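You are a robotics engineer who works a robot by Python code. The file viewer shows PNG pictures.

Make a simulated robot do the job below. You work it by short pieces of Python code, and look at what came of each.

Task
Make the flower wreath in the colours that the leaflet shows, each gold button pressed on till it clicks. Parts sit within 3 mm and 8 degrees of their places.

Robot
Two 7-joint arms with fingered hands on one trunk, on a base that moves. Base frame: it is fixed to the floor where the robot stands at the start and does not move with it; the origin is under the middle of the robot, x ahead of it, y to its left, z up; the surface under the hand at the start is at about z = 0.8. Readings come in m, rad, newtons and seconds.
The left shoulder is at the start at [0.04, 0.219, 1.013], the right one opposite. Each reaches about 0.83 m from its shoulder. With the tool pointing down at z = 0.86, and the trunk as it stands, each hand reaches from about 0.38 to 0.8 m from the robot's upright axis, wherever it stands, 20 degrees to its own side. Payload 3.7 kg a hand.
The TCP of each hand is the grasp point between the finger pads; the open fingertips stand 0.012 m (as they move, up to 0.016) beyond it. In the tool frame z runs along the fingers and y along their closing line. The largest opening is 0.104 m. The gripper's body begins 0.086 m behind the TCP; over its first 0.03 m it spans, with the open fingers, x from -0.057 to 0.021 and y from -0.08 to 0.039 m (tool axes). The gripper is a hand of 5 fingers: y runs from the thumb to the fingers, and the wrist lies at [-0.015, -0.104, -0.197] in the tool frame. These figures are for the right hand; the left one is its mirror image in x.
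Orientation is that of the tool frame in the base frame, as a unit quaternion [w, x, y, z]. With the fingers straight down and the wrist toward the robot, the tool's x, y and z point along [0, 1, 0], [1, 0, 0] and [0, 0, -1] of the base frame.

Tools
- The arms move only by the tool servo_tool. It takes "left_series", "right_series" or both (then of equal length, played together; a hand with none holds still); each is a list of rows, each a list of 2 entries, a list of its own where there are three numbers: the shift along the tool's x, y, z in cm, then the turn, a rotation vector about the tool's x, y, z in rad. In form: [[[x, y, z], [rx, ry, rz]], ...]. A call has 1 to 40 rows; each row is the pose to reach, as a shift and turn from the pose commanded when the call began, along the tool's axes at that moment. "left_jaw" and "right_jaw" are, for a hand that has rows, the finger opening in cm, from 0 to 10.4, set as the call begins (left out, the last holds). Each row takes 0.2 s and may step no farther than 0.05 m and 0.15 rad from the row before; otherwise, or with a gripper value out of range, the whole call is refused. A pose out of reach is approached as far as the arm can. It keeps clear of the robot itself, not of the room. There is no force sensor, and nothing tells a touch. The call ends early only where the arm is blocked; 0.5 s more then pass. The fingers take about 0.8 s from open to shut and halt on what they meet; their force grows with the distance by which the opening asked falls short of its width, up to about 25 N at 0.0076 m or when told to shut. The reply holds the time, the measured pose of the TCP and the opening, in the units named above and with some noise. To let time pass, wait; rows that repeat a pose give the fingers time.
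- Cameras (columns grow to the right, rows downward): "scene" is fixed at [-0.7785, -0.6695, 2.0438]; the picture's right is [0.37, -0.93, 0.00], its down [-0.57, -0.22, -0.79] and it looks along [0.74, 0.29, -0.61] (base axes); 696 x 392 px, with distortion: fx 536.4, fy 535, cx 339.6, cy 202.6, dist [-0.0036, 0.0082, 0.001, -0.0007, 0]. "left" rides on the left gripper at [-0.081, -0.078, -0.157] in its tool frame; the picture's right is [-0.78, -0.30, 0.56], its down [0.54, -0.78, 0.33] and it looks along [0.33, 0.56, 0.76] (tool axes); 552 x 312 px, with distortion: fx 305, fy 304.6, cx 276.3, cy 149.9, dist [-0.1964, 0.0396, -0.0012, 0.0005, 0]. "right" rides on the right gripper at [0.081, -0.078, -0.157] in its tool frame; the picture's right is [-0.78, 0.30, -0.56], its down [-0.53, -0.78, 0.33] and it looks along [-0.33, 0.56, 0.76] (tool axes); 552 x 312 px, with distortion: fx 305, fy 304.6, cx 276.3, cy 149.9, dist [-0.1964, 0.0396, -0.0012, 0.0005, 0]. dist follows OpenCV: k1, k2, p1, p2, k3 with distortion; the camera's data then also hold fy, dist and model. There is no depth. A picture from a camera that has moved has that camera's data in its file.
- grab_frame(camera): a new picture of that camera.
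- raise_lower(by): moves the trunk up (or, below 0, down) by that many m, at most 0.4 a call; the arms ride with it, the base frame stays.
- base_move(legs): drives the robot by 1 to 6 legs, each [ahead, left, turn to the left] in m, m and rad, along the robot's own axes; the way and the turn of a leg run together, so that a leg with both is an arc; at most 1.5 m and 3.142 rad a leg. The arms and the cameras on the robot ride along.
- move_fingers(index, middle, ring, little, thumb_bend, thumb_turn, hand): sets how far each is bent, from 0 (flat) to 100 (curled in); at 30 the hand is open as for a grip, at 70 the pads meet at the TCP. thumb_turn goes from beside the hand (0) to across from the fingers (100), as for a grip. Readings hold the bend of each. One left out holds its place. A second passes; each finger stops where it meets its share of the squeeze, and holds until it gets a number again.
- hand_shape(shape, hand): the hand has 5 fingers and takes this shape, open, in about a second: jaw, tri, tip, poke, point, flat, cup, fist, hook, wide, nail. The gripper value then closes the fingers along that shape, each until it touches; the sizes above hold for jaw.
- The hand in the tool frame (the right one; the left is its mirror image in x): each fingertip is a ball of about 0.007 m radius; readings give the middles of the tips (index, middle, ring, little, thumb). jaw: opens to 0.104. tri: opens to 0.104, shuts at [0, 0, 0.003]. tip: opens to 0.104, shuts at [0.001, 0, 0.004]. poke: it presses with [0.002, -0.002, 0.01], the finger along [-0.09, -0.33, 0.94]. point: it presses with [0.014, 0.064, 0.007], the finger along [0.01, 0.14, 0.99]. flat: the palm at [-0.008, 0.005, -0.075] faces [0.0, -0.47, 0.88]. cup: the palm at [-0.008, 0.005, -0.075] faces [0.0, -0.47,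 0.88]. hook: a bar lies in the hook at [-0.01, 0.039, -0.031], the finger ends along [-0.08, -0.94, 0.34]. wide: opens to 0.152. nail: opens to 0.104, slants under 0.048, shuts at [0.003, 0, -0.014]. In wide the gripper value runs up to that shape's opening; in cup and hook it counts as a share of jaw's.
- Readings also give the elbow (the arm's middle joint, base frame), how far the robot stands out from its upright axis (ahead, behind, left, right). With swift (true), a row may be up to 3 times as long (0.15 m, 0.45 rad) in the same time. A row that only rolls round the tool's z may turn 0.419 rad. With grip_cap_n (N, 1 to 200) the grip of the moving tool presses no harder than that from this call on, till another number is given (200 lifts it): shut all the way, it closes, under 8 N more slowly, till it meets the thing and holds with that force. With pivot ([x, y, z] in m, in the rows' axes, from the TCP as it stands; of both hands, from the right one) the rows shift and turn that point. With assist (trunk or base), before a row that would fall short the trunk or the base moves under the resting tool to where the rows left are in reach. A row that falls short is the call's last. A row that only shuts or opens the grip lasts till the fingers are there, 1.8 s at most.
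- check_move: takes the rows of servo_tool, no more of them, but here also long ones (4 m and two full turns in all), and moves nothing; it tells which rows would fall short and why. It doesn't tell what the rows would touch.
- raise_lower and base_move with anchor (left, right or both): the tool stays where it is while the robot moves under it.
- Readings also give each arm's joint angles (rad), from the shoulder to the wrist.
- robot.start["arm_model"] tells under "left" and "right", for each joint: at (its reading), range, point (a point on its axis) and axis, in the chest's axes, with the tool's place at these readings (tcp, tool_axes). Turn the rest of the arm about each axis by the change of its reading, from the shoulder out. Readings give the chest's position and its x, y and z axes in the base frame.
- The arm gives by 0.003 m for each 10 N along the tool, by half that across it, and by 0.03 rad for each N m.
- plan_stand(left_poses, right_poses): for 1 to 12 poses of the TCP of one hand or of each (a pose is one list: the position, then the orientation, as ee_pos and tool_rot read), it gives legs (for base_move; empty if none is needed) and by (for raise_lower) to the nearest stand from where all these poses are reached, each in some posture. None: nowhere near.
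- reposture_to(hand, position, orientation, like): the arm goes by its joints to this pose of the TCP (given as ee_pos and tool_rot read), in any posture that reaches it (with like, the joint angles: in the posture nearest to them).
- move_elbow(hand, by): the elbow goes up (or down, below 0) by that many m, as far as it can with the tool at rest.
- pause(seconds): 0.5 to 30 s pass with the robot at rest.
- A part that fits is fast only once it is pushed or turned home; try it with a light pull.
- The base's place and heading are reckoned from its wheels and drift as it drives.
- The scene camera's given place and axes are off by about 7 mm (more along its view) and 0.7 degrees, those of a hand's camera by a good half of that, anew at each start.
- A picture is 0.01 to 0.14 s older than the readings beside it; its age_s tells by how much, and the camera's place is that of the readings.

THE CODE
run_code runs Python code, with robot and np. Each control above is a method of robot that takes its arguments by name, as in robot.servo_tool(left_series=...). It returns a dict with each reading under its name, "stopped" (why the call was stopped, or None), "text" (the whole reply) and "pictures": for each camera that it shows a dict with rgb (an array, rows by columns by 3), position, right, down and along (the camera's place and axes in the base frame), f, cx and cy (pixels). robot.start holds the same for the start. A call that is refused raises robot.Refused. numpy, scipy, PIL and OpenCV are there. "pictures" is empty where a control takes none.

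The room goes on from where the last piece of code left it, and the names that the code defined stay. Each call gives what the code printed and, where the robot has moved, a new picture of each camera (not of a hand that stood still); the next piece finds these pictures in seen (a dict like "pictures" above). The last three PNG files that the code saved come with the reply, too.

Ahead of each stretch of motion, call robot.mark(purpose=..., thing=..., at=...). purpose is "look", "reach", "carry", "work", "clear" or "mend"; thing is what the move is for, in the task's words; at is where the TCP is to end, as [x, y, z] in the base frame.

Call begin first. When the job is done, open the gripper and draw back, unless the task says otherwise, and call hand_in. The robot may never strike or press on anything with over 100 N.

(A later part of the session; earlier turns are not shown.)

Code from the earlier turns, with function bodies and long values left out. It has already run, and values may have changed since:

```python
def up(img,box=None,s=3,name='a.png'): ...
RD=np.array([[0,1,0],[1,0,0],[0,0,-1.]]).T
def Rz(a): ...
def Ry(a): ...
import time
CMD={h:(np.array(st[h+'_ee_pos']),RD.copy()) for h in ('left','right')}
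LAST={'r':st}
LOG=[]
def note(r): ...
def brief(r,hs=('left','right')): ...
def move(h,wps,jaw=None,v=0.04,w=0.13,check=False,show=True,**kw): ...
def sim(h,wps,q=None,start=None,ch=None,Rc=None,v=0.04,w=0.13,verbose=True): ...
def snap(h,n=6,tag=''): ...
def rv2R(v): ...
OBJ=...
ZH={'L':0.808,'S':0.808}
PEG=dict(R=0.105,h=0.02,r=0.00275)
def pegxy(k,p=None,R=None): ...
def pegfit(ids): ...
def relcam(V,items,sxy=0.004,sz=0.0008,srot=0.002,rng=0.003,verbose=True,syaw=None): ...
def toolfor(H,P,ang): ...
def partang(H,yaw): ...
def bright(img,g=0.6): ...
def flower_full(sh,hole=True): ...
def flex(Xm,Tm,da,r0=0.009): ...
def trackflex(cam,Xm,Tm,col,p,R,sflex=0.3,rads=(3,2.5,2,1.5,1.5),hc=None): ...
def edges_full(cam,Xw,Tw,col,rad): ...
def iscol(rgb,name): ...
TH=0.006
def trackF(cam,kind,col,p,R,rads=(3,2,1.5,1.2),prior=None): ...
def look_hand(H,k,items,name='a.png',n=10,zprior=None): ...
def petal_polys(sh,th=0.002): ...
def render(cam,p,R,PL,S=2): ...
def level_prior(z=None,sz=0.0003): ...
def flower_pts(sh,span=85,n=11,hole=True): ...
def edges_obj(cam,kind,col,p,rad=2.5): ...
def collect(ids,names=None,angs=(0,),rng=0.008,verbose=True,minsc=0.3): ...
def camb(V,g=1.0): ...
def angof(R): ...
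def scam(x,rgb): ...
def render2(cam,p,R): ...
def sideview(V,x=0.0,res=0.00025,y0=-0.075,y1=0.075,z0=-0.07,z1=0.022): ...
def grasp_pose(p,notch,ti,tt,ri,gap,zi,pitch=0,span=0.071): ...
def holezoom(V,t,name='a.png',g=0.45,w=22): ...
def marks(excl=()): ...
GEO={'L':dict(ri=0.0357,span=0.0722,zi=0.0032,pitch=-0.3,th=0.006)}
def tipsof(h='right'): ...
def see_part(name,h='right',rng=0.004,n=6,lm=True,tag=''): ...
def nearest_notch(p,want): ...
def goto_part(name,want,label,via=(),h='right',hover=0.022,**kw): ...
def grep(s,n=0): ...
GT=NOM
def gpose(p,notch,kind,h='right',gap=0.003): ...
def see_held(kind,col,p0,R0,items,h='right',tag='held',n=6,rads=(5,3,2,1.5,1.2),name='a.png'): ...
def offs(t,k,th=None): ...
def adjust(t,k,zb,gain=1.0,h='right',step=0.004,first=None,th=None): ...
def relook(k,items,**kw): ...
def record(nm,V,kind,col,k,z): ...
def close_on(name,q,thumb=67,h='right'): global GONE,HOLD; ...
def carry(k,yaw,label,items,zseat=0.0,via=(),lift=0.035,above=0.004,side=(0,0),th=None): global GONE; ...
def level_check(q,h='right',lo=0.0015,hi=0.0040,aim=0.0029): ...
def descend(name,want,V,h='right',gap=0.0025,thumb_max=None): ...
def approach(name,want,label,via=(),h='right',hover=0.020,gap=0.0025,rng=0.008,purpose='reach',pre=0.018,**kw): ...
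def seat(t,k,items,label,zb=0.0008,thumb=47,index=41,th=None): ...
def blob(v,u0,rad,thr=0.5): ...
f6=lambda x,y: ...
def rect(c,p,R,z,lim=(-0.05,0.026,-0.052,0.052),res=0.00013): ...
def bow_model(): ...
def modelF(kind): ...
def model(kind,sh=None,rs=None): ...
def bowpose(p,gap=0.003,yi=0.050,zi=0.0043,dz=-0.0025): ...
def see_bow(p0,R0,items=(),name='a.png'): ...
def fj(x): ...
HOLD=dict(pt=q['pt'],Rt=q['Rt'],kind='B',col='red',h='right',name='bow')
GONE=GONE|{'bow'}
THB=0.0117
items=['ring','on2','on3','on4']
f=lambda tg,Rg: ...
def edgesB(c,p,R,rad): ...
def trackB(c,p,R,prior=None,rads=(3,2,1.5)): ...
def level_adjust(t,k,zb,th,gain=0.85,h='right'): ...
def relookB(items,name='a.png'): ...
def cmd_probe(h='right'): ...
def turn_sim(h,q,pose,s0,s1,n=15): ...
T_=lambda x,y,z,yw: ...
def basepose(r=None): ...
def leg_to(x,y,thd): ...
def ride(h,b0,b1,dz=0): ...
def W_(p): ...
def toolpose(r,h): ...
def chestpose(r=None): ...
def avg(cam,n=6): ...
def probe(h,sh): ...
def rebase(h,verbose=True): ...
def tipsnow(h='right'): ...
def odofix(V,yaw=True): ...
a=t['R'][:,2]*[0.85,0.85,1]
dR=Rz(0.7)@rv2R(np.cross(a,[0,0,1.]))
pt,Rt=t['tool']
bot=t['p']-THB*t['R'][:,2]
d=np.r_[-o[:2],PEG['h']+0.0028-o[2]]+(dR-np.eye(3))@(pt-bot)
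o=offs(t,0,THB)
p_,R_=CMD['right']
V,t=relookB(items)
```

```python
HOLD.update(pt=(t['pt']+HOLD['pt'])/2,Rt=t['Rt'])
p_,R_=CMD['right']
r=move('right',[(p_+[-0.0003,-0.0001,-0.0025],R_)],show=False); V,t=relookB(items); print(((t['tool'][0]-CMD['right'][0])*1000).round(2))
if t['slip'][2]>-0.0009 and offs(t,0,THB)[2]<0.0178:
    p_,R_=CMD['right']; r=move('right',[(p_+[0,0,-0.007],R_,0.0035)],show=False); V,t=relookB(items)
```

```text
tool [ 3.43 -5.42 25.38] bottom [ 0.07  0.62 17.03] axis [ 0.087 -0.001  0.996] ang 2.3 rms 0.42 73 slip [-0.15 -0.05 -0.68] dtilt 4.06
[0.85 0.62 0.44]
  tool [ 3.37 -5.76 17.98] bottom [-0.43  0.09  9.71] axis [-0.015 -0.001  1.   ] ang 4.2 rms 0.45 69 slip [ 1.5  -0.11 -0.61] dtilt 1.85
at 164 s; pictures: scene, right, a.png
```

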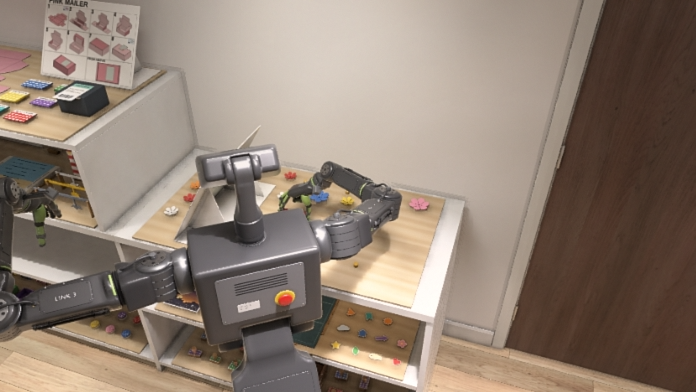

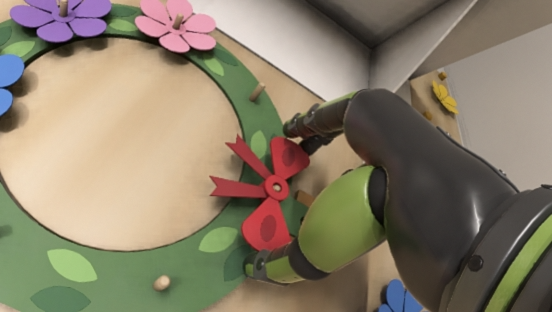

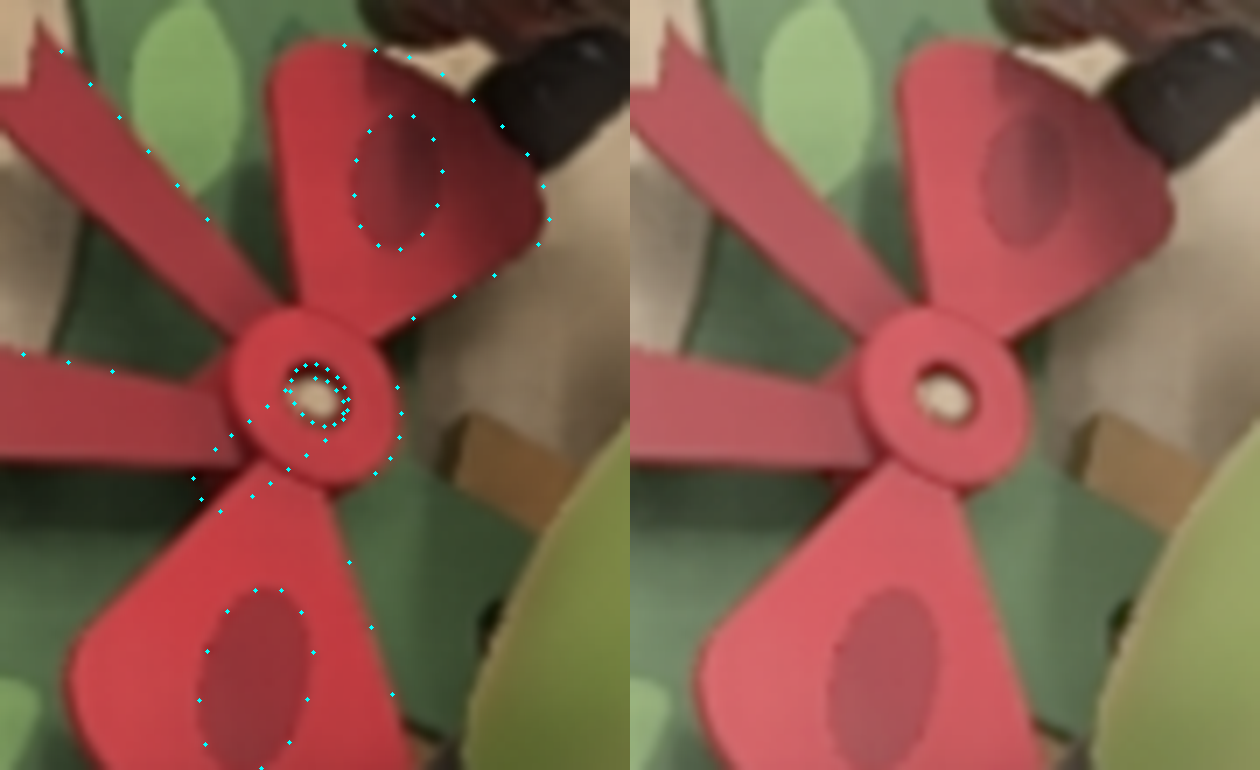

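```python
HOLD.update(pt=t['pt'],Rt=t['Rt']); pt,Rt=t['tool']; tp=tipsnow()[[0,1,4]]@Rt.T+pt
print((tp-[0,0,pegxy(0)[2]]).round(4),np.hypot(*(tp[:,:2]-OBJ['ring'][2][:2]).T).round(4))
p_,R_=CMD['right']; dR=Rz(-1.3)@rv2R(np.array([-0.02,0,0])); tp2=(tp-t['p'])@dR.T+t['p']
room=min(tp2[2,2]-0.0078,tp2[0,2]-0.0065,tp2[1,2]-0.0065)-pegxy(0)[2]-0.0006; dz=min(room,offs(t,0,THB)[2]-0.001); print('room',room,dz)
r=move('right',[(p_+(dR-np.eye(3))@(pt-t['p'])+[-0.0007,0,-dz],dR@R_,0.003)],show=False); V,t=relookB(items)
p_,R_=CMD['right']; robot.mark(purpose='clear',thing='bow',at=(p_+R_[:,1]*0.004+[0,0,0.045]).tolist())
r=note(robot.move_fingers(hand='right',index=30,middle=30,thumb_bend=24)); print(r['time_s'],np.array(r['right_fingertips'])[[0,1,4]])
HOLD.update(pt=t['pt'],Rt=t['Rt']); V=snap('right',8,'bow released'); relcam(V,items,verbose=False); c=camb(V)
for z in (t['p'][2],pegxy(0)[2]+THB):
    qq=trackB(c,np.r_[pegxy(0)[:2],z],Rz(3),rads=(5,3,2,1.5)); print((offs(qq,0,THB)*1000).round(2),qq['R'][:,2].round(3),round(angof(qq['R']),1),round(qq['rms'],2),qq['ok'].sum())
up(bright(V['rgb'],0.7),(190,100,370,300),4,'b.png')
```

```text
[[ 0.576   0.0947  0.0234]
 [ 0.594   0.0918  0.0195]
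 [ 0.5906 -0.0052  0.0096]] [0.1121 0.127  0.1215]
room 0.002217571061694113 0.002217571061694113
  tool [ 2.82 -6.12 16.68] bottom [-0.22  0.01  7.9 ] axis [-0.023  0.023  0.999] ang 3.5 rms 0.56 72 slip [-0.55  0.3   0.36] dtilt 0.81
166.5 [[ 0.0055  0.0549  0.0036]
 [-0.0123  0.0576  0.0042]
 [-0.0043 -0.0537  0.003 ]]
[-0.01  0.43  0.44] [0.001 0.003 1.   ] 2.6 0.57 68
[-0.    0.43  0.44] [0.001 0.004 1.   ] 2.6 0.57 68
at 166 s; pictures: scene, right, a.png, b.png
```

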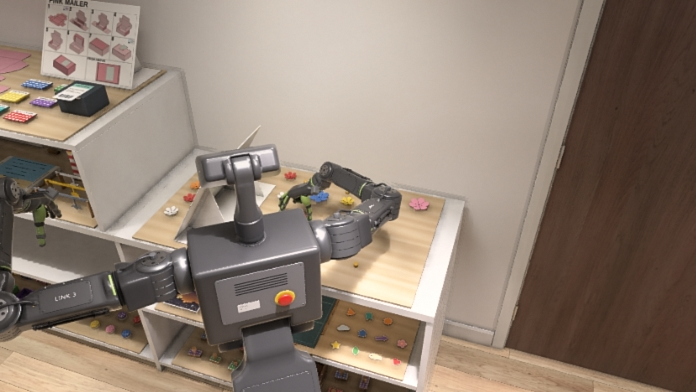

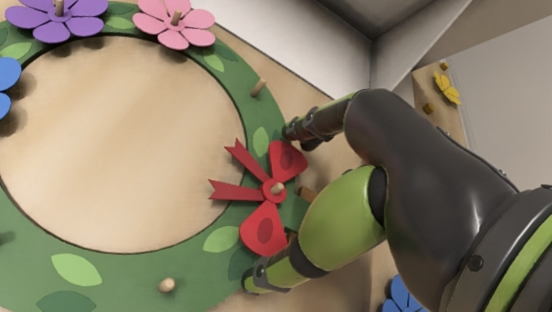

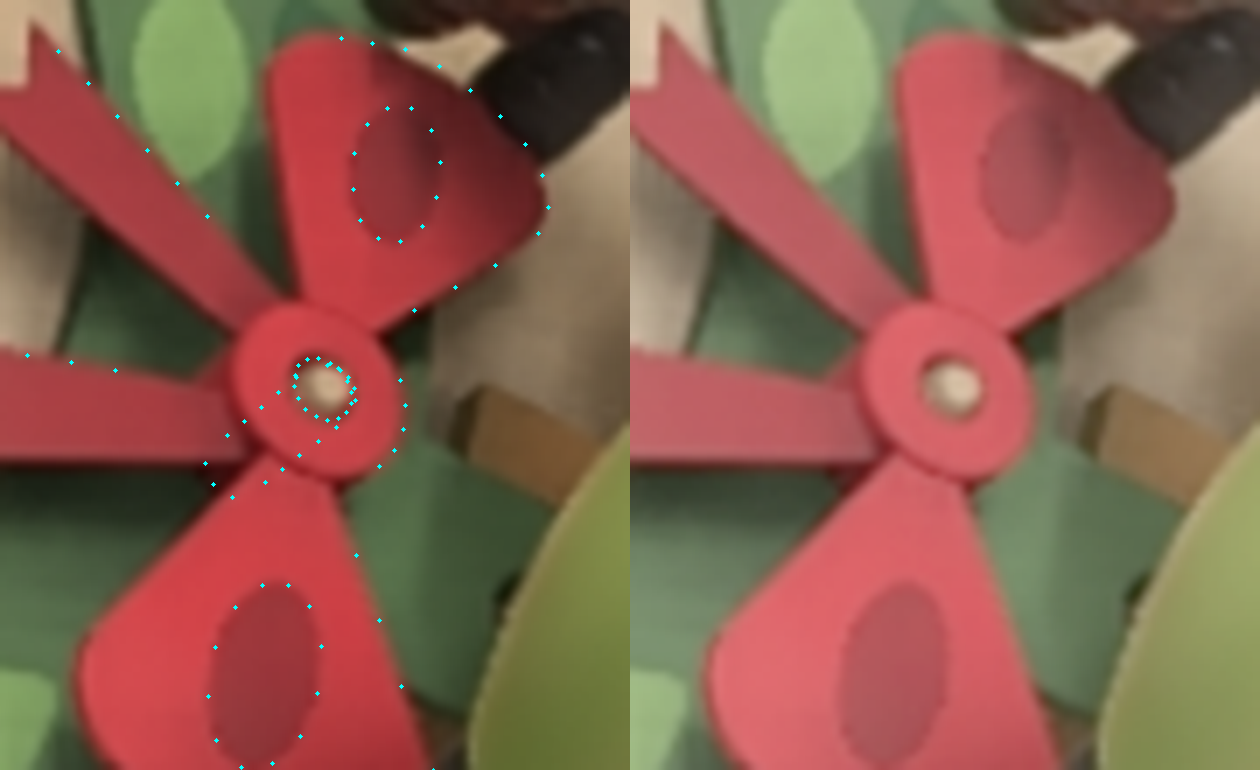

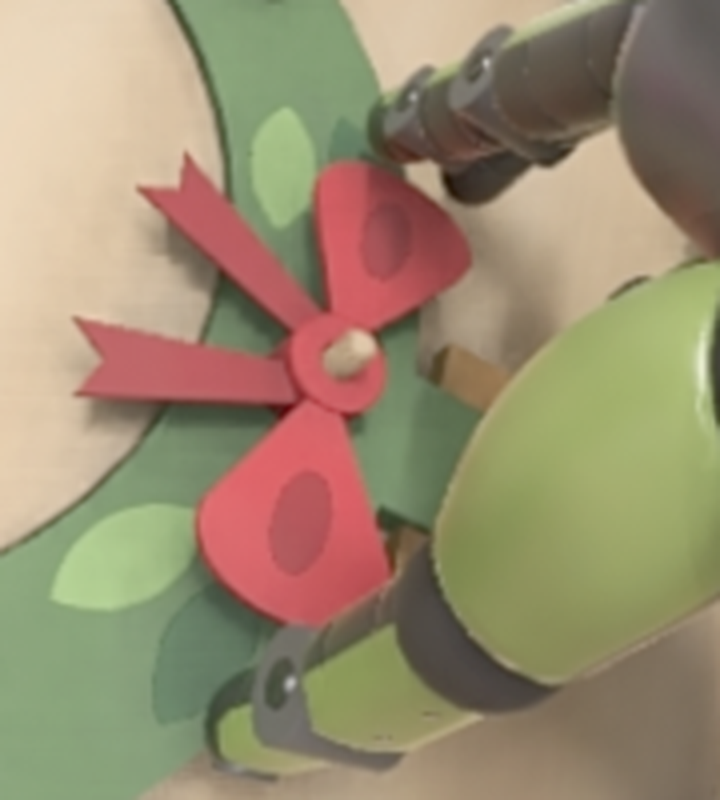

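```python
OBJ['on0']=['B','red',np.r_[pegxy(0)[:2],pegxy(0)[2]+0.012,np.radians(2.6)]]; GONE=GONE|{'on0'}
p_,R_=CMD['right']; p=OBJ['pinkA'][2]
W0=[(p_+R_[:,1]*0.001+[0,0,0.012],R_,0.012),(p_+[0.012,-0.008,0.05],Rz(80)@RD,0.03)]
Hn=dict(pt=np.array([0.0022,0.013,0.007]),Rt=(Rz(27.5)@Ry(-0.6)@RD).T@Rz(2.2))
for want in (26,-34):
    tg,Rg=gpose(p,nearest_notch(p,want),'L',gap=0.002); print(want,tg.round(4))
    q1,_,_=sim('right',W0+[(tg+[0,0,0.04],Rg),(tg,Rg)])
    for yw in (27,-33):
        t2,R2=toolfor(Hn,np.r_[pegxy(6)[:2],0.85],partang(Hn,yw)); print('    ',yw,end=' '); sim('right',[(tg+[0,0,0.04],Rg),(t2+[0,0,0.02],R2),(t2-[0,0,0.026],R2)],q=q1,start=(tg,Rg))
    move('right',W0+[(tg+[0,0,0.04],Rg),(tg,Rg)],check=True)
```

```text
26 [ 0.8173 -0.3635  0.8212]
right err 0.0001 {'leaf': 0.165, 'wall': 0.045, 'box': 0.562, 'body': 0.16, 'table': 0.104, 'cam': 0.056} q [ 1.06  1.2  -1.34  0.72  1.84 -0.64 -0.32] elbow [ 0.443 -0.443  1.101]
     27 right err 0.0001 {'leaf': 0.233, 'wall': 0.045, 'box': 0.627, 'body': 0.188, 'table': 0.113, 'cam': 0.059} q [ 1.14  1.04 -1.52  2.01  0.58 -1.2   1.39] elbow [ 0.461 -0.396  1.089]
     -33 right err 0.0001 {'leaf': 0.148, 'wall': 0.045, 'box': 0.538, 'body': 0.144, 'table': 0.113, 'cam': 0.059} q [ 1.2   0.66 -1.51  1.72  0.77 -1.9   2.27] elbow [ 0.472 -0.278  1.068]
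18 rows; every row is in reach
right fingertips at the last pose, as now bent (base frame): [[0.866, -0.345, 0.818], [0.875, -0.361, 0.818], [0.815, -0.398, 0.884], [0.821, -0.41, 0.886], [0.767, -0.393, 0.817]]
-34 [ 0.8161 -0.3568  0.8212]
right err 0.0001 {'leaf': 0.165, 'wall': 0.061, 'box': 0.562, 'body': 0.16, 'table': 0.104, 'cam': 0.056} q [ 1.17  1.07 -1.43  0.84  0.89 -1.08  1.39] elbow [ 0.461 -0.404  1.098]
     27 right err 0.0001 {'leaf': 0.233, 'wall': 0.061, 'box': 0.627, 'body': 0.188, 'table': 0.113, 'cam': 0.059} q [ 1.15  1.04 -1.53  2.01  0.58 -1.19  1.4 ] elbow [ 0.462 -0.396  1.09 ]
     -33 right err 0.0001 {'leaf': 0.148, 'wall': 0.061, 'box': 0.538, 'body': 0.144, 'table': 0.113, 'cam': 0.059} q [ 1.19  0.66 -1.49  1.72  0.76 -1.91  2.26] elbow [ 0.471 -0.278  1.065]
22 rows; every row is in reach
right fingertips at the last pose, as now bent (base frame): [[0.862, -0.394, 0.818], [0.853, -0.41, 0.818], [0.791, -0.377, 0.884], [0.784, -0.387, 0.886], [0.771, -0.333, 0.817]]
at 166 s; pictures: scene
```

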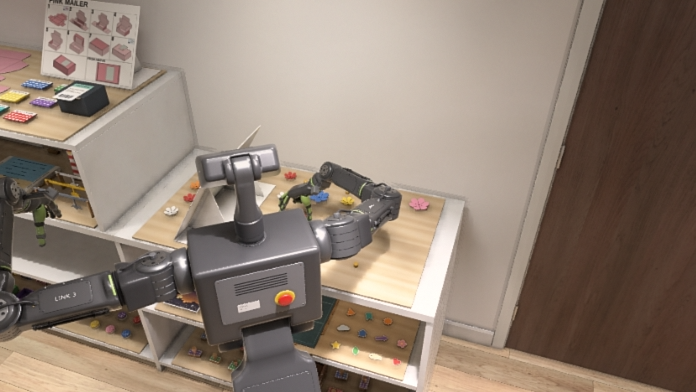

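```python
def descend(name,want,V,h='right',gap=0.0025,cap=3):
    kind,col,p=OBJ[name][:3]; tp5=tipsnow(h); tp=tp5[[0,4]]; g=GEO[kind]
    print('  tips',tp5[[0,1,4]].round(4).tolist())
    if tp[0,1]-tp[1,1]<g['span']+gap+0.0025 or tp5[1,2]>-0.03: print('FINGERS NOT READY'); return V,None
    GT[kind][0][1:]=tp[0,1],(tp[0,2]+0.004)/2
    tg,Rg=gpose(p,nearest_notch(p,want),kind,h,gap); off=camb(V)['tool'][0]-V['T'][0]; off[2]*=0.5
    r=move(h,[(tg-off+[0,0,0.004],Rg,0.009),(tg-off,Rg)],grip_cap_n=cap,show=False)
    V,q=see_held(kind,col,p[:3],Rz(np.degrees(p[3])),marks([name]),h=h,tag=name)
    if q is None: return V,q
    q['kind']=kind; dz=level_check(q,h,*g['win'])
    if dz:
        p_,R_=CMD[h]; r=move(h,[(p_+[0,0,dz*0.85],R_)],show=False)
        V,q=see_held(kind,col,q['p'],q['R'],marks([name]),h=h,tag=name); q['kind']=kind
        if level_check(q,h,*g['win']): print('HEIGHT OFF'); q['bad']=True
    return V,q
r=move('right',W0,grip_cap_n=200,show=False)
robot.mark(purpose='reach',thing='large pink flower',at=[0.8173,-0.3635,0.8212])
r=note(robot.move_fingers(hand='right',index=41,middle=100,thumb_bend=46)); print(r['time_s'],r['right_bend'])
V=snap('right',6,'bow done'); relcam(V,['ring','on2','on3','on4']); qq=trackB(camb(V),OBJ['on0'][2][:3],Rz(2.6),rads=(5,3,2,1.5)); print('bow',(offs(qq,0,THB)*1000).round(2),angof(qq['R']),qq['rms'],qq['ok'].sum())
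V,q=approach('pinkA',26,'large pink flower')
```

```text
169.3 [33.0, 71.0, 100.0, 99.0, 45.0, 99.0]
  landmarks [('ring', 95), ('on2', 99), ('on3', 52)] rms 0.25 d [-0.4  0.5  0.5 -1.3 -0.7  1.7]
bow [-0.04  0.44  0.13] 2.593916918979109 0.5104842732340826 71
right err 0.0001 {'leaf': 0.217, 'wall': 0.044, 'box': 0.604, 'body': 0.182, 'table': 0.104, 'cam': 0.059} q [ 1.05  1.19 -1.33  0.7   1.85 -0.64 -0.33] elbow [ 0.444 -0.441  1.102]
t 172.2 stopped None base [0.0013, -0.1596, 0.678] chest [0.0001, -0.1561, 1.1605]
  right [ 0.81558526 -0.36607365  0.8408    ] err mm [-2.2 -2.8 -0.4] rot err [-0.002 -0.001  0.003] w 0.0686 elbow [0.437, -0.462, 1.108] q [1.072, 1.251, -1.29, 0.796, 1.758, -0.679, -0.253]
no landmarks
   pinkA [ 0.8233 -0.3589  0.8149] -3.6 rms 0.24 116 d [0. 0. 0. 0. 0. 0.] tips [(0.0352, 28.4, 0.023), (0.0475, 28.2, 0.023)]
  tips [[0.0061, 0.0439, 0.0045], [-0.0094, -0.0074, -0.057], [0.0014, -0.0392, 0.0036]]
no landmarks
  at [ 0.8221 -0.3594  0.8159] axis [-0.002  0.     1.   ] ang -3.6 rms 0.2 102 in tool [0.0034 0.0053 0.0052] 
  tips [[0.0057, 0.0437, 0.0035], [0.0022, -0.04, 0.0026]] r,z [[0.0384, 0.002], [0.0454, 0.0021]]
  ball heights cam [0.002  0.0021] reading [0.0027 0.0026] -> 0.0023
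at 173 s; pictures: scene, right, a.png
```

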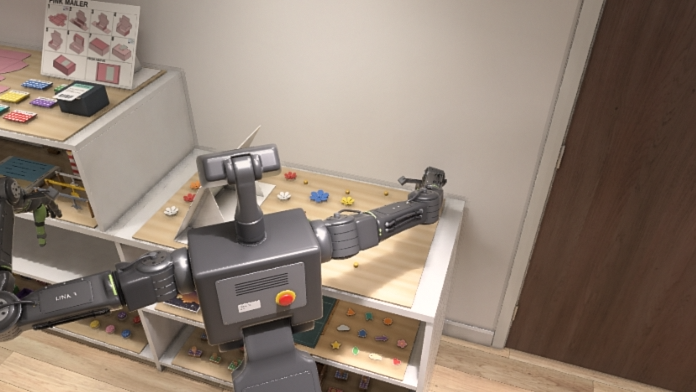

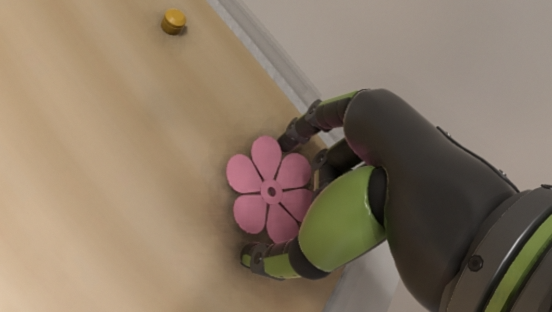

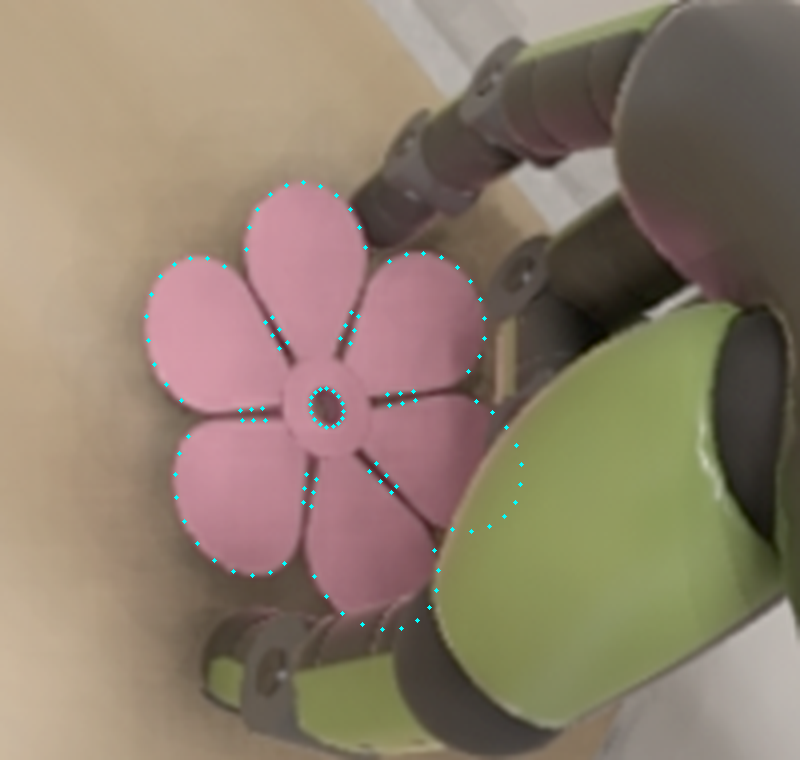

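```python
def insert(t,k,items,th=None,tol=0.00065,look=None):
    """measured steps from just above the peg until the peg is 2.5 mm into the hole"""
    H=HOLD; h=H['h']; th=th or H.get('th',TH); hp=PEG['h']; E=[]; look=look or (lambda:relook(k,items))
    for it in range(6):
        o=offs(t,k,th); p,R=CMD[h]; e=(t['tool'][0]-p)[:2]; E.append(e); c_=-(o[:2]-0.5*(e-np.mean(E,0))); good=np.hypot(*o[:2])<=tol
        if o[2]>hp+0.002: zb=hp+(0.0002 if good else 0.0008); g=0.8
        elif not good: zb=min(hp,o[2]-0.0003) if o[2]>hp-0.0004 else o[2]; g=0.85
        else: zb=hp-0.0029; g=0.6
        W=[(p+np.r_[g*c_,max(zb-o[2],-0.0005)*(1 if zb>hp-0.002 else 0.6)],R),(p+np.r_[g*c_,zb-o[2]],R)] if o[2]<=hp+0.002 else [(p+np.r_[g*c_,zb-o[2]],R,0.003)]
        move(h,W,show=False); V,t=look()
        if t is None: return V,None
        o=offs(t,k,th)
        if t['slip'][2]<-0.0012 or t['dtilt']>6: print('STOP: shifted in the fingers'); t['entered']=False; return V,t
        if o[2]<hp-0.0021: t['entered']=True; print('ENTERED'); return V,t
        H.update(pt=(t['pt']+H['pt'])/2,Rt=t['Rt'])
    t['entered']=False; return V,t
V,q=close_on('pinkA',q)
k=6; items=['ring','on2','on3','on4']
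if q is not None:
    V,t=carry(k,27,'large pink flower',items,above=0.003)
    if t is not None and t['dtilt']<4: V,t=insert(t,k,items)
```

```text
no landmarks
  at [ 0.8224 -0.3595  0.8156] axis [-0.003 -0.002  1.   ] ang -3.6 rms 0.2 101 in tool [0.0031 0.0058 0.0056] 
  tips [[0.0057, 0.0437, 0.0035], [0.003, -0.0365, 0.0027]] r,z [[0.0379, 0.0023], [0.0423, 0.0026]]
right err 0.0001 {'leaf': 0.232, 'wall': 0.043, 'box': 0.623, 'body': 0.186, 'table': 0.11, 'cam': 0.059} q [ 1.15  1.02 -1.52  1.97  0.59 -1.18  1.39] elbow [ 0.462 -0.392  1.089]
no landmarks
lost
HOLD CHANGED
at 176 s; pictures: scene, right, a.png
```

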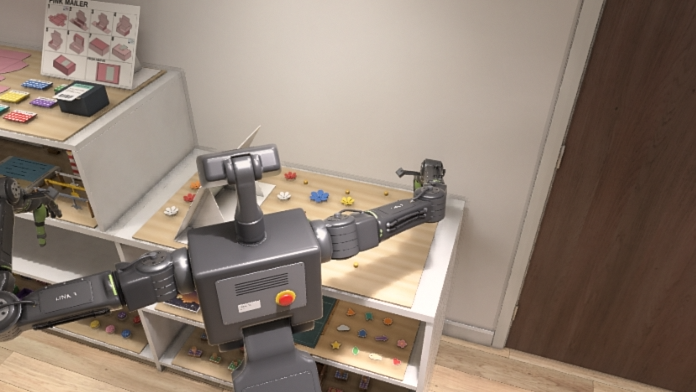

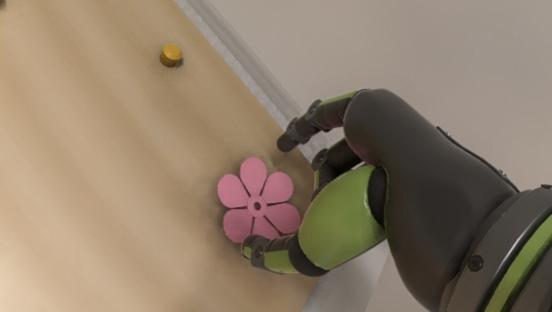

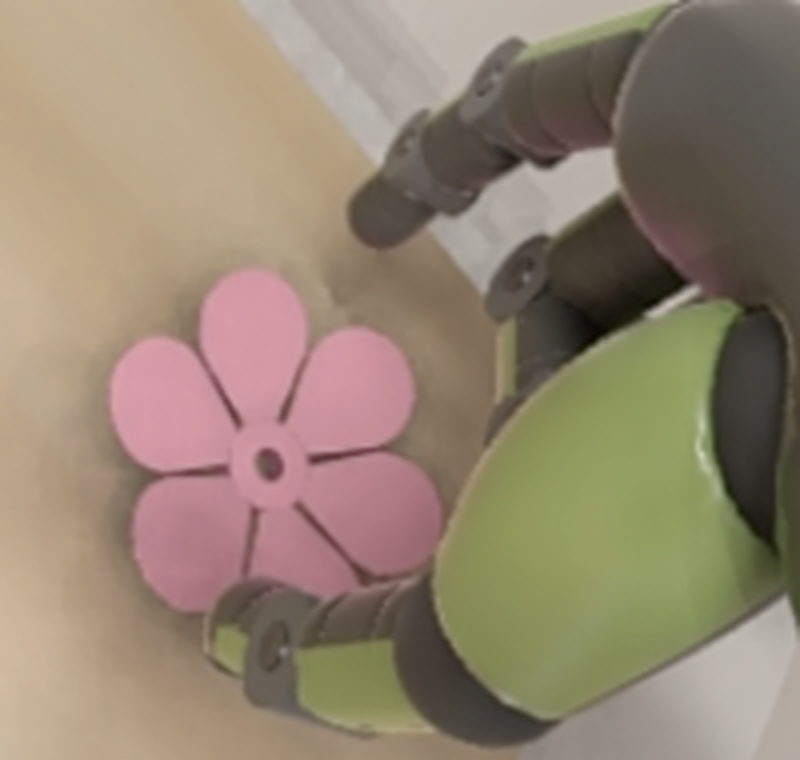

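```python
GONE=GONE-{'pinkA'}; GEO['L'].update(zi=0.0031,pitch=-0.4,win=(0.0026,0.0043,0.0034))
print(r['right_fingertips'] if False else LAST['r']['right_fingertips'][4])
def close_on(name,q,thumb=67,h='right'):
    global HOLD
    kind,col=OBJ[name][:2]
    for it in range(2):
        r=note(robot.move_fingers(hand=h,thumb_bend=thumb+it)); time.sleep(0.4)
        pt,Rt=q['tool']; V,q=see_held(kind,col,q['p']+Rt[:,1]*0.002*(it==0),q['R'],marks([name]),h=h,tag='grip '+name)
        if q is None or q['R'][2,2]<0.995: print('TILTED or lost'); return V,None
        tp=tipsnow(h)[[0,4]]; sp=np.linalg.norm(tp[0]-tp[1]); print('  span',round(sp,4))
        if sp<GEO[kind]['span']+0.0003:
            HOLD=dict(pt=q['pt'],Rt=q['Rt'],kind=kind,col=col,h=h,name=name); return V,q
        if sp>GEO[kind]['span']+0.004: break
    print('NOT CLOSED'); return V,None
V,q=approach('pinkA',26,'large pink flower',purpose='mend',pre=0,hover=0.017,gap=0.002)
```

```text
[0.003, -0.0348, 0.0034]
right err 0.0001 {'leaf': 0.504, 'wall': 0.044, 'box': 0.88, 'body': 0.204, 'table': 0.105, 'cam': 0.059} q [ 1.06  1.19 -1.33  0.7   1.84 -0.65 -0.33] elbow [ 0.444 -0.441  1.101]
t 176.9 stopped None base [0.0013, -0.1596, 0.678] chest [0.0002, -0.1542, 1.1619]
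  right [ 0.81897948 -0.36436215  0.837     ] err mm [ 0.9 -1.  -1.9] rot err [-0.    -0.005  0.003] w 0.0638 elbow [0.441, -0.4556, 1.1097] q [1.093, 1.229, -1.332, 0.761, 1.792, -0.668, -0.278]
no landmarks
   pinkA [ 0.8225 -0.3598  0.8149] -4.4 rms 0.26 108 d [0. 0. 0. 0. 0. 0.] tips [(0.0383, 30.1, 0.0198), (0.0398, 24.8, 0.0192)]
  tips [[0.0063, 0.0436, 0.0043], [-0.0105, -0.0073, -0.057], [0.0033, -0.0356, 0.0038]]
no landmarks
  at [ 0.8228 -0.3594  0.8161] axis [-0.004 -0.001  1.   ] ang -4.5 rms 0.21 100 in tool [0.0027 0.0062 0.0053] 
  tips [[0.0062, 0.0439, 0.0033], [0.0031, -0.035, 0.0028]] r,z [[0.0379, 0.0021], [0.0411, 0.0025]]
  ball heights cam [0.0021 0.0025] reading [0.0042 0.0042] -> 0.003
at 178 s; pictures: scene, right, a.png
```

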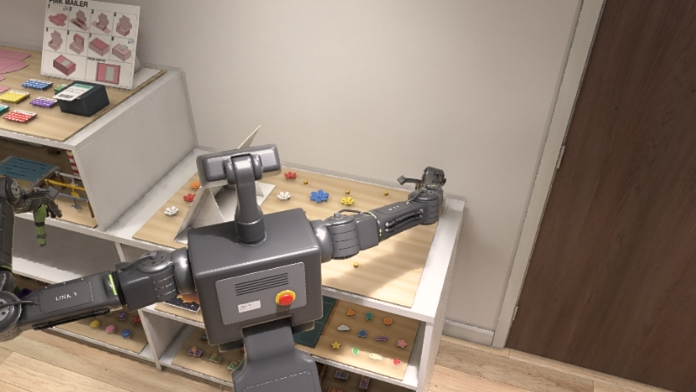

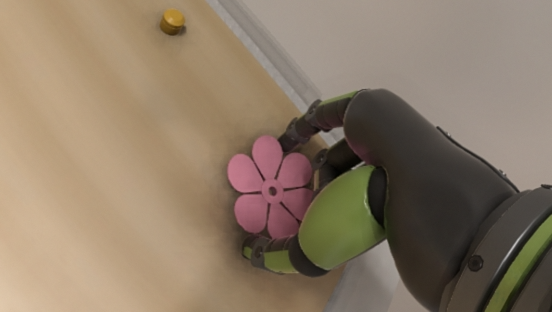

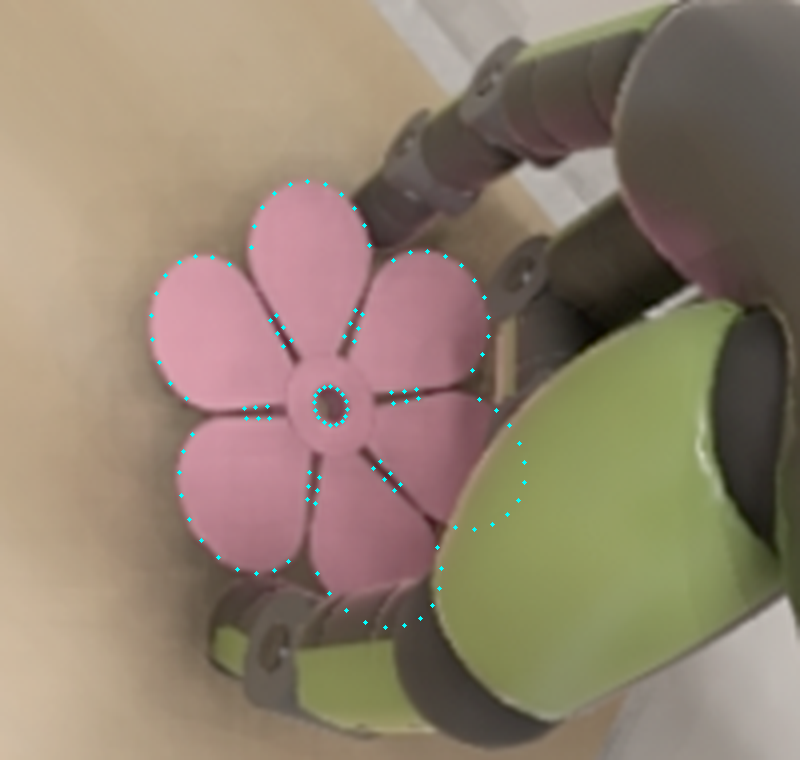

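```python
def level_check(q,h='right',lo=0.0015,hi=0.0040,aim=0.0029):
    tp=tipsnow(h)[[0,4]]; pt,Rt=q['tool']; zc=((tp@Rt.T+pt-q['p'])@q['R'])[:,2]
    pm,Rm=toolpose(LAST['r'],h); zr=(tp@Rt.T+pm)[:,2]-ZH[q['kind']]
    z=(zc.mean()*0.85+zr.mean()*0.15); print('  ball heights cam',zc.round(4),'reading',zr.round(4),'->',round(z,4))
    return 0.0 if lo<=z<=hi else aim-z
p_,R_=CMD['right']; r=move('right',[(p_+[0,0,0.0011],R_)])
V,q=see_held('L','pink',q['p'],q['R'],marks(['pinkA'])); q['kind']='L'
if not level_check(q,'right',0.0026,0.0045,0.0034):
    V,q=close_on('pinkA',q,thumb=68)
```

```text
t 178.0 stopped None base [0.0013, -0.1596, 0.678] chest [-0.0001, -0.1542, 1.1619]
  right [ 0.81737611 -0.36336757  0.8221    ] err mm [-0.1  0.7 -0.9] rot err [ 0.    -0.    -0.002] w 0.0643 elbow [0.4439, -0.4496, 1.1031] q [1.056, 1.204, -1.326, 0.73, 1.806, -0.642, -0.279]
no landmarks
  at [ 0.823  -0.3594  0.8164] axis [-0.004 -0.002  1.   ] ang -4.5 rms 0.24 101 in tool [0.0026 0.0064 0.0055] 
  tips [[0.0062, 0.0439, 0.0043], [0.0028, -0.034, 0.0038]] r,z [[0.0376, 0.0012], [0.0405, 0.0016]]
  ball heights cam [0.0012 0.0016] reading [0.0031 0.0032] -> 0.0017
at 178 s; pictures: scene, a.png
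```

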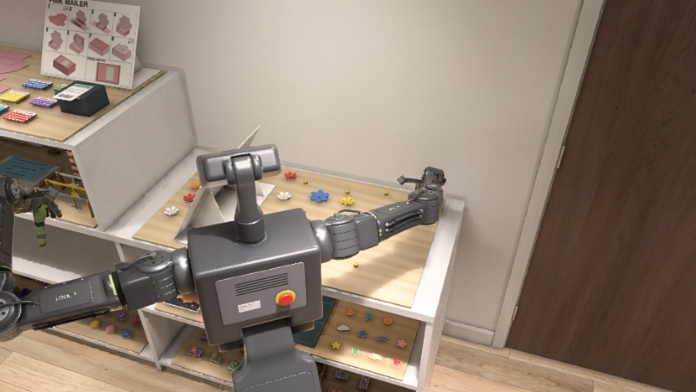

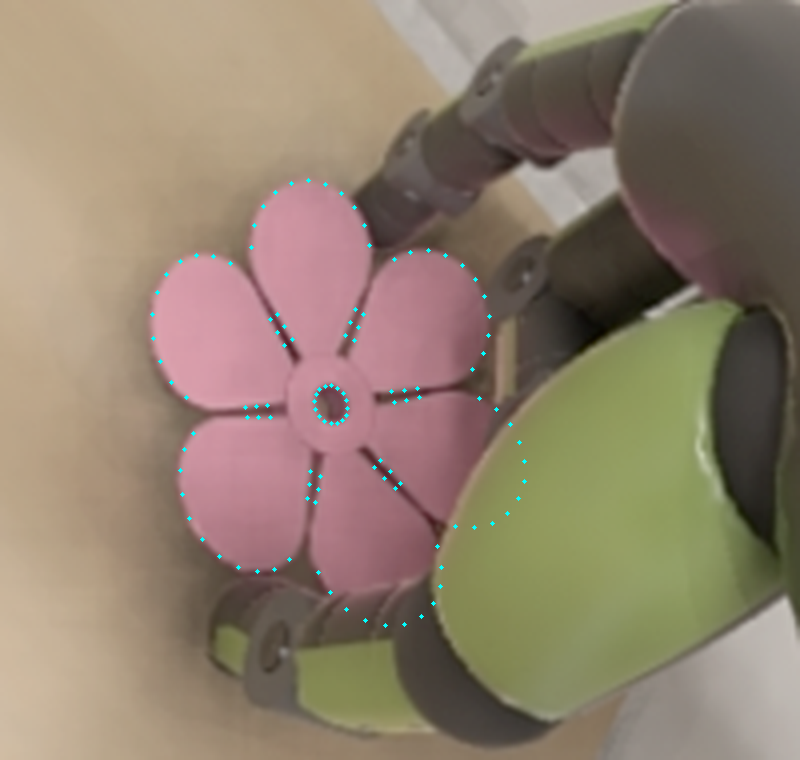

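```python
print([(x['time_s'],x['right_ee_pos']) for x in LOG[-3:]])
r=note(robot.pause(seconds=0.5)); brief(r,('right',))
V,q=see_held('L','pink',q['p'],q['R'],marks(['pinkA'])); q['kind']='L'
dz=level_check(q,'right',0.0026,0.0045,0.0034); print(dz)
```

```text
[(176.9, [0.818, -0.3709, 0.837]), (177.8, [0.8165, -0.3699, 0.8221]), (178.0, [0.8164, -0.3699, 0.8221])]
t 178.5 stopped None base [0.0013, -0.1596, 0.678] chest [-0.0, -0.1542, 1.1619]
  right [ 0.81727577 -0.36326791  0.8221    ] err mm [-0.2  0.8 -0.9] rot err [-0.003  0.002  0.001] w 0.0643 elbow [0.4439, -0.4496, 1.1031] q [1.058, 1.204, -1.326, 0.731, 1.806, -0.642, -0.281]
no landmarks
  at [ 0.823  -0.3595  0.8164] axis [-0.004  0.001  1.   ] ang -4.4 rms 0.23 100 in tool [0.0025 0.0064 0.0055] 
  tips [[0.0062, 0.0439, 0.0043], [0.0018, -0.0344, 0.0038]] r,z [[0.0377, 0.0012], [0.0408, 0.0016]]
  ball heights cam [0.0012 0.0016] reading [0.0031 0.0033] -> 0.0017
0.0017344921278890603
at 179 s; pictures: scene, a.png
```

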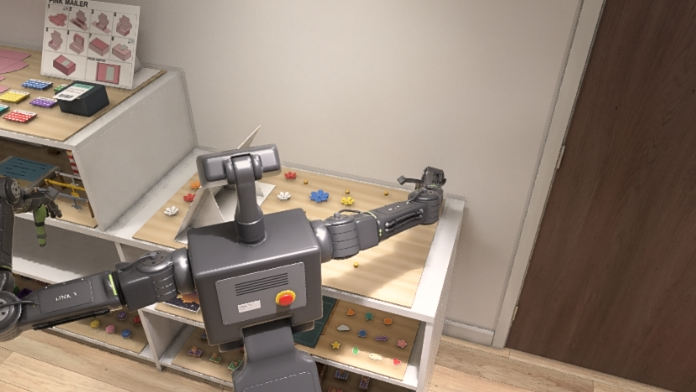

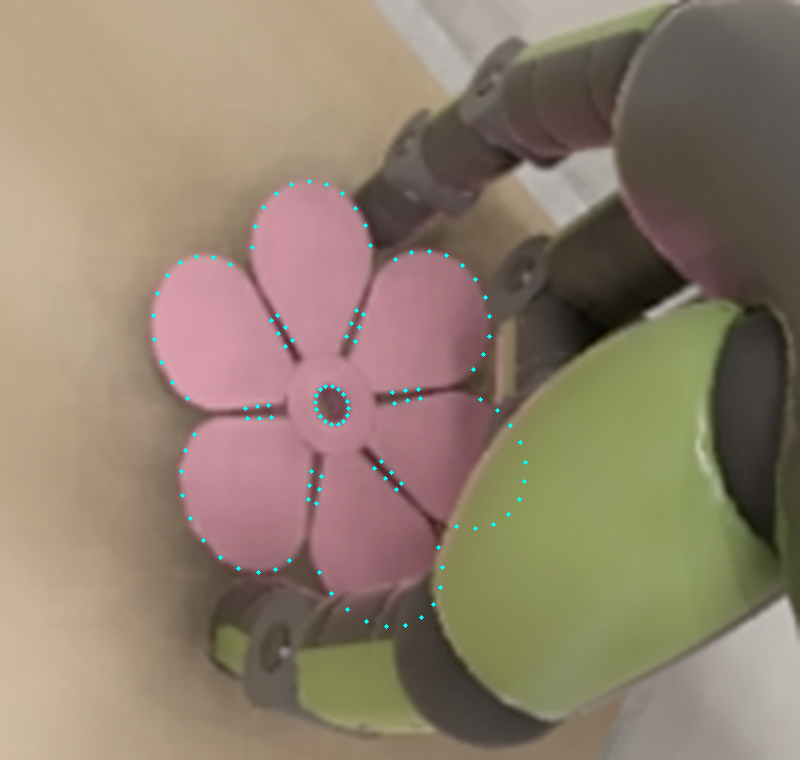

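```python
p_,R_=CMD['right']; r=move('right',[(p_+[0,0,0.0014],R_)])
V,q=see_held('L','pink',q['p'],q['R'],marks(['pinkA'])); q['kind']='L'
print('hub in tool z',q['pt'][2])
if 0.0061<q['pt'][2]<0.0078:
    V,q=close_on('pinkA',q,thumb=68)
```

```text
t 179.1 stopped None base [0.0013, -0.1596, 0.678] chest [0.0001, -0.1542, 1.1619]
  right [ 0.81898287 -0.36536214  0.824     ] err mm [ 1.5 -1.3 -0.4] rot err [-0.001  0.001 -0.002] w 0.0643 elbow [0.4411, -0.4522, 1.1019] q [1.061, 1.208, -1.325, 0.731, 1.803, -0.646, -0.279]
no landmarks
  at [ 0.8231 -0.3596  0.8165] axis [-0.006 -0.001  1.   ] ang -4.5 rms 0.23 101 in tool [0.0032 0.0062 0.0078] 
  tips [[0.0062, 0.0439, 0.0043], [0.0028, -0.034, 0.0028]] r,z [[0.0379, 0.0034], [0.0402, 0.005]]
hub in tool z 0.007766707965790755
no landmarks
  at [ 0.8276 -0.3564  0.8165] axis [-0.009  0.002  1.   ] ang -8.9 rms 0.25 95 in tool [0.0046 0.0116 0.0077] 
  tips [[0.0046, 0.0454, 0.0043], [0.0028, -0.0255, 0.0038]] r,z [[0.0338, 0.0033], [0.0372, 0.0039]]
  span 0.0709
at 180 s; pictures: scene, right, a.png
```

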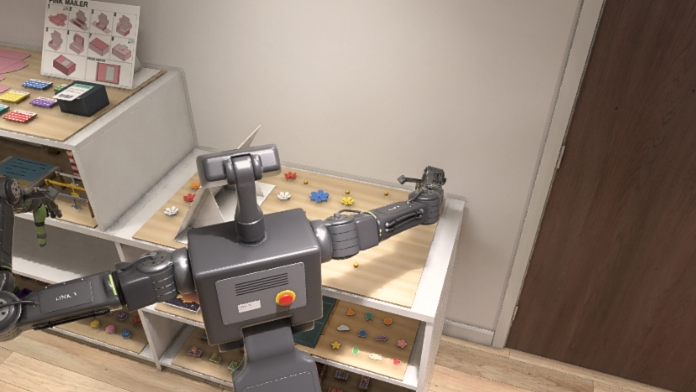

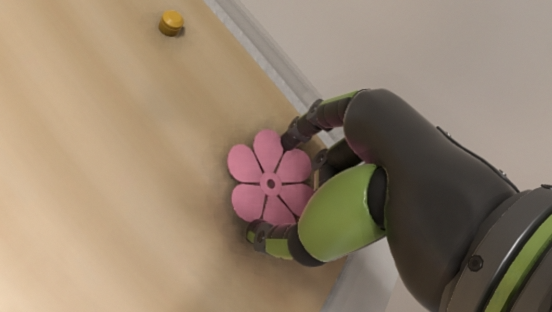

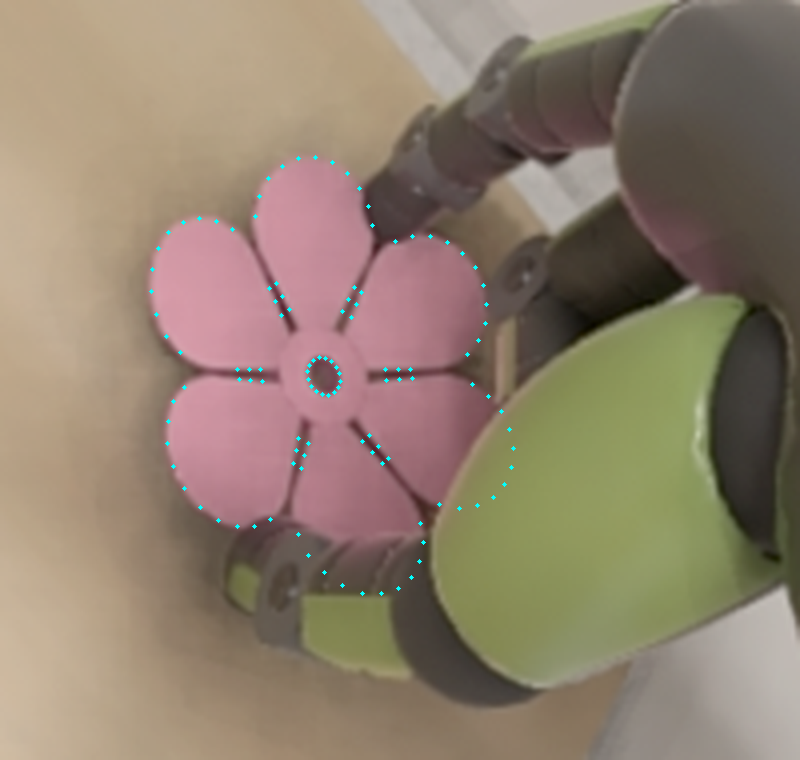

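```python
k=6; items=['ring','on2','on3','on4']
V,t=carry(k,27,'large pink flower',items,above=0.003)
if t is not None and t['dtilt']<4: V,t=insert(t,k,items)
```

```text
right err 0.0001 {'leaf': 0.244, 'wall': 0.045, 'box': 0.636, 'body': 0.19, 'table': 0.113, 'cam': 0.059} q [ 1.12  1.06 -1.49  1.99  0.62 -1.13  1.29] elbow [ 0.458 -0.404  1.089]
no landmarks
  at [ 0.8209 -0.3482  0.8512] axis [-0.027  0.006  1.   ] ang -8.8 rms 0.3 92 in tool [0.0043 0.0135 0.0086] 
  tips [[0.006, 0.0475, 0.0034], [0.0033, -0.0237, 0.0039]] r,z [[0.0341, 0.0047], [0.0372, 0.0054]]
t 185.2 stopped None base [0.0013, -0.1596, 0.678] chest [0.0001, -0.1537, 1.1591]
  right [ 0.53851999 -0.05180962  0.8568    ] err mm [ 1.2 -1.9  0.6] rot err [-0.005 -0.001  0.003] w 0.0557 elbow [0.4568, -0.4145, 1.0985] q [1.185, 1.091, -1.461, 2.032, 0.717, -1.175, 1.246]
  landmarks [('ring', 76), ('on2', 56), ('on4', 51)] rms 0.27 d [ 0.   0.4  1.  -0.9 -0.4  2.7]
  hub-peg [ 0.16 -0.17 31.31] bottom [ 0.06 -0.28 25.31] rigid [ 0.83 -0.44 30.82] axis [0.018 0.018 1.   ] rms 0.31 86 tips [(0.0347, 30.9, 0.0048), (0.0365, 32.8, 0.0026)]
   in-hand shift mm [ 0.58 -0.44 -0.48] tilt change 1.3 ang 2.5
  landmarks [('ring', 75), ('on2', 51), ('on4', 49)] rms 0.28 d [-0.4  0.7  0.3 -1.9 -0.9  2.6]
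  hub-peg [-0.1   0.47 26.37] bottom [-0.25  0.43 20.38] rigid [-0.17  0.42 26.48] axis [0.024 0.007 1.   ] rms 0.3 85 tips [(0.0348, 30.2, 0.0057), (0.0364, 33.4, 0.0035)]
   in-hand shift mm [0.01 0.09 0.1 ] tilt change 0.77 ang 2.5
  landmarks [('ring', 71), ('on2', 47), ('on4', 47)] rms 0.27 d [-0.2  0.5  0.7 -1.2 -0.8  3.1]
  hub-peg [-0.44  0.45 23.51] bottom [-0.71  0.55 17.51] rigid [ 0.08  0.45 23.39] axis [ 0.046 -0.016  0.999] rms 0.25 87 tips [(0.0352, 30.5, 0.0053), (0.036, 33.3, 0.0028)]
   in-hand shift mm [ 0.27 -0.44 -0.1 ] tilt change 1.81 ang 2.5
ENTERED
at 187 s; pictures: scene, right, a.png
```

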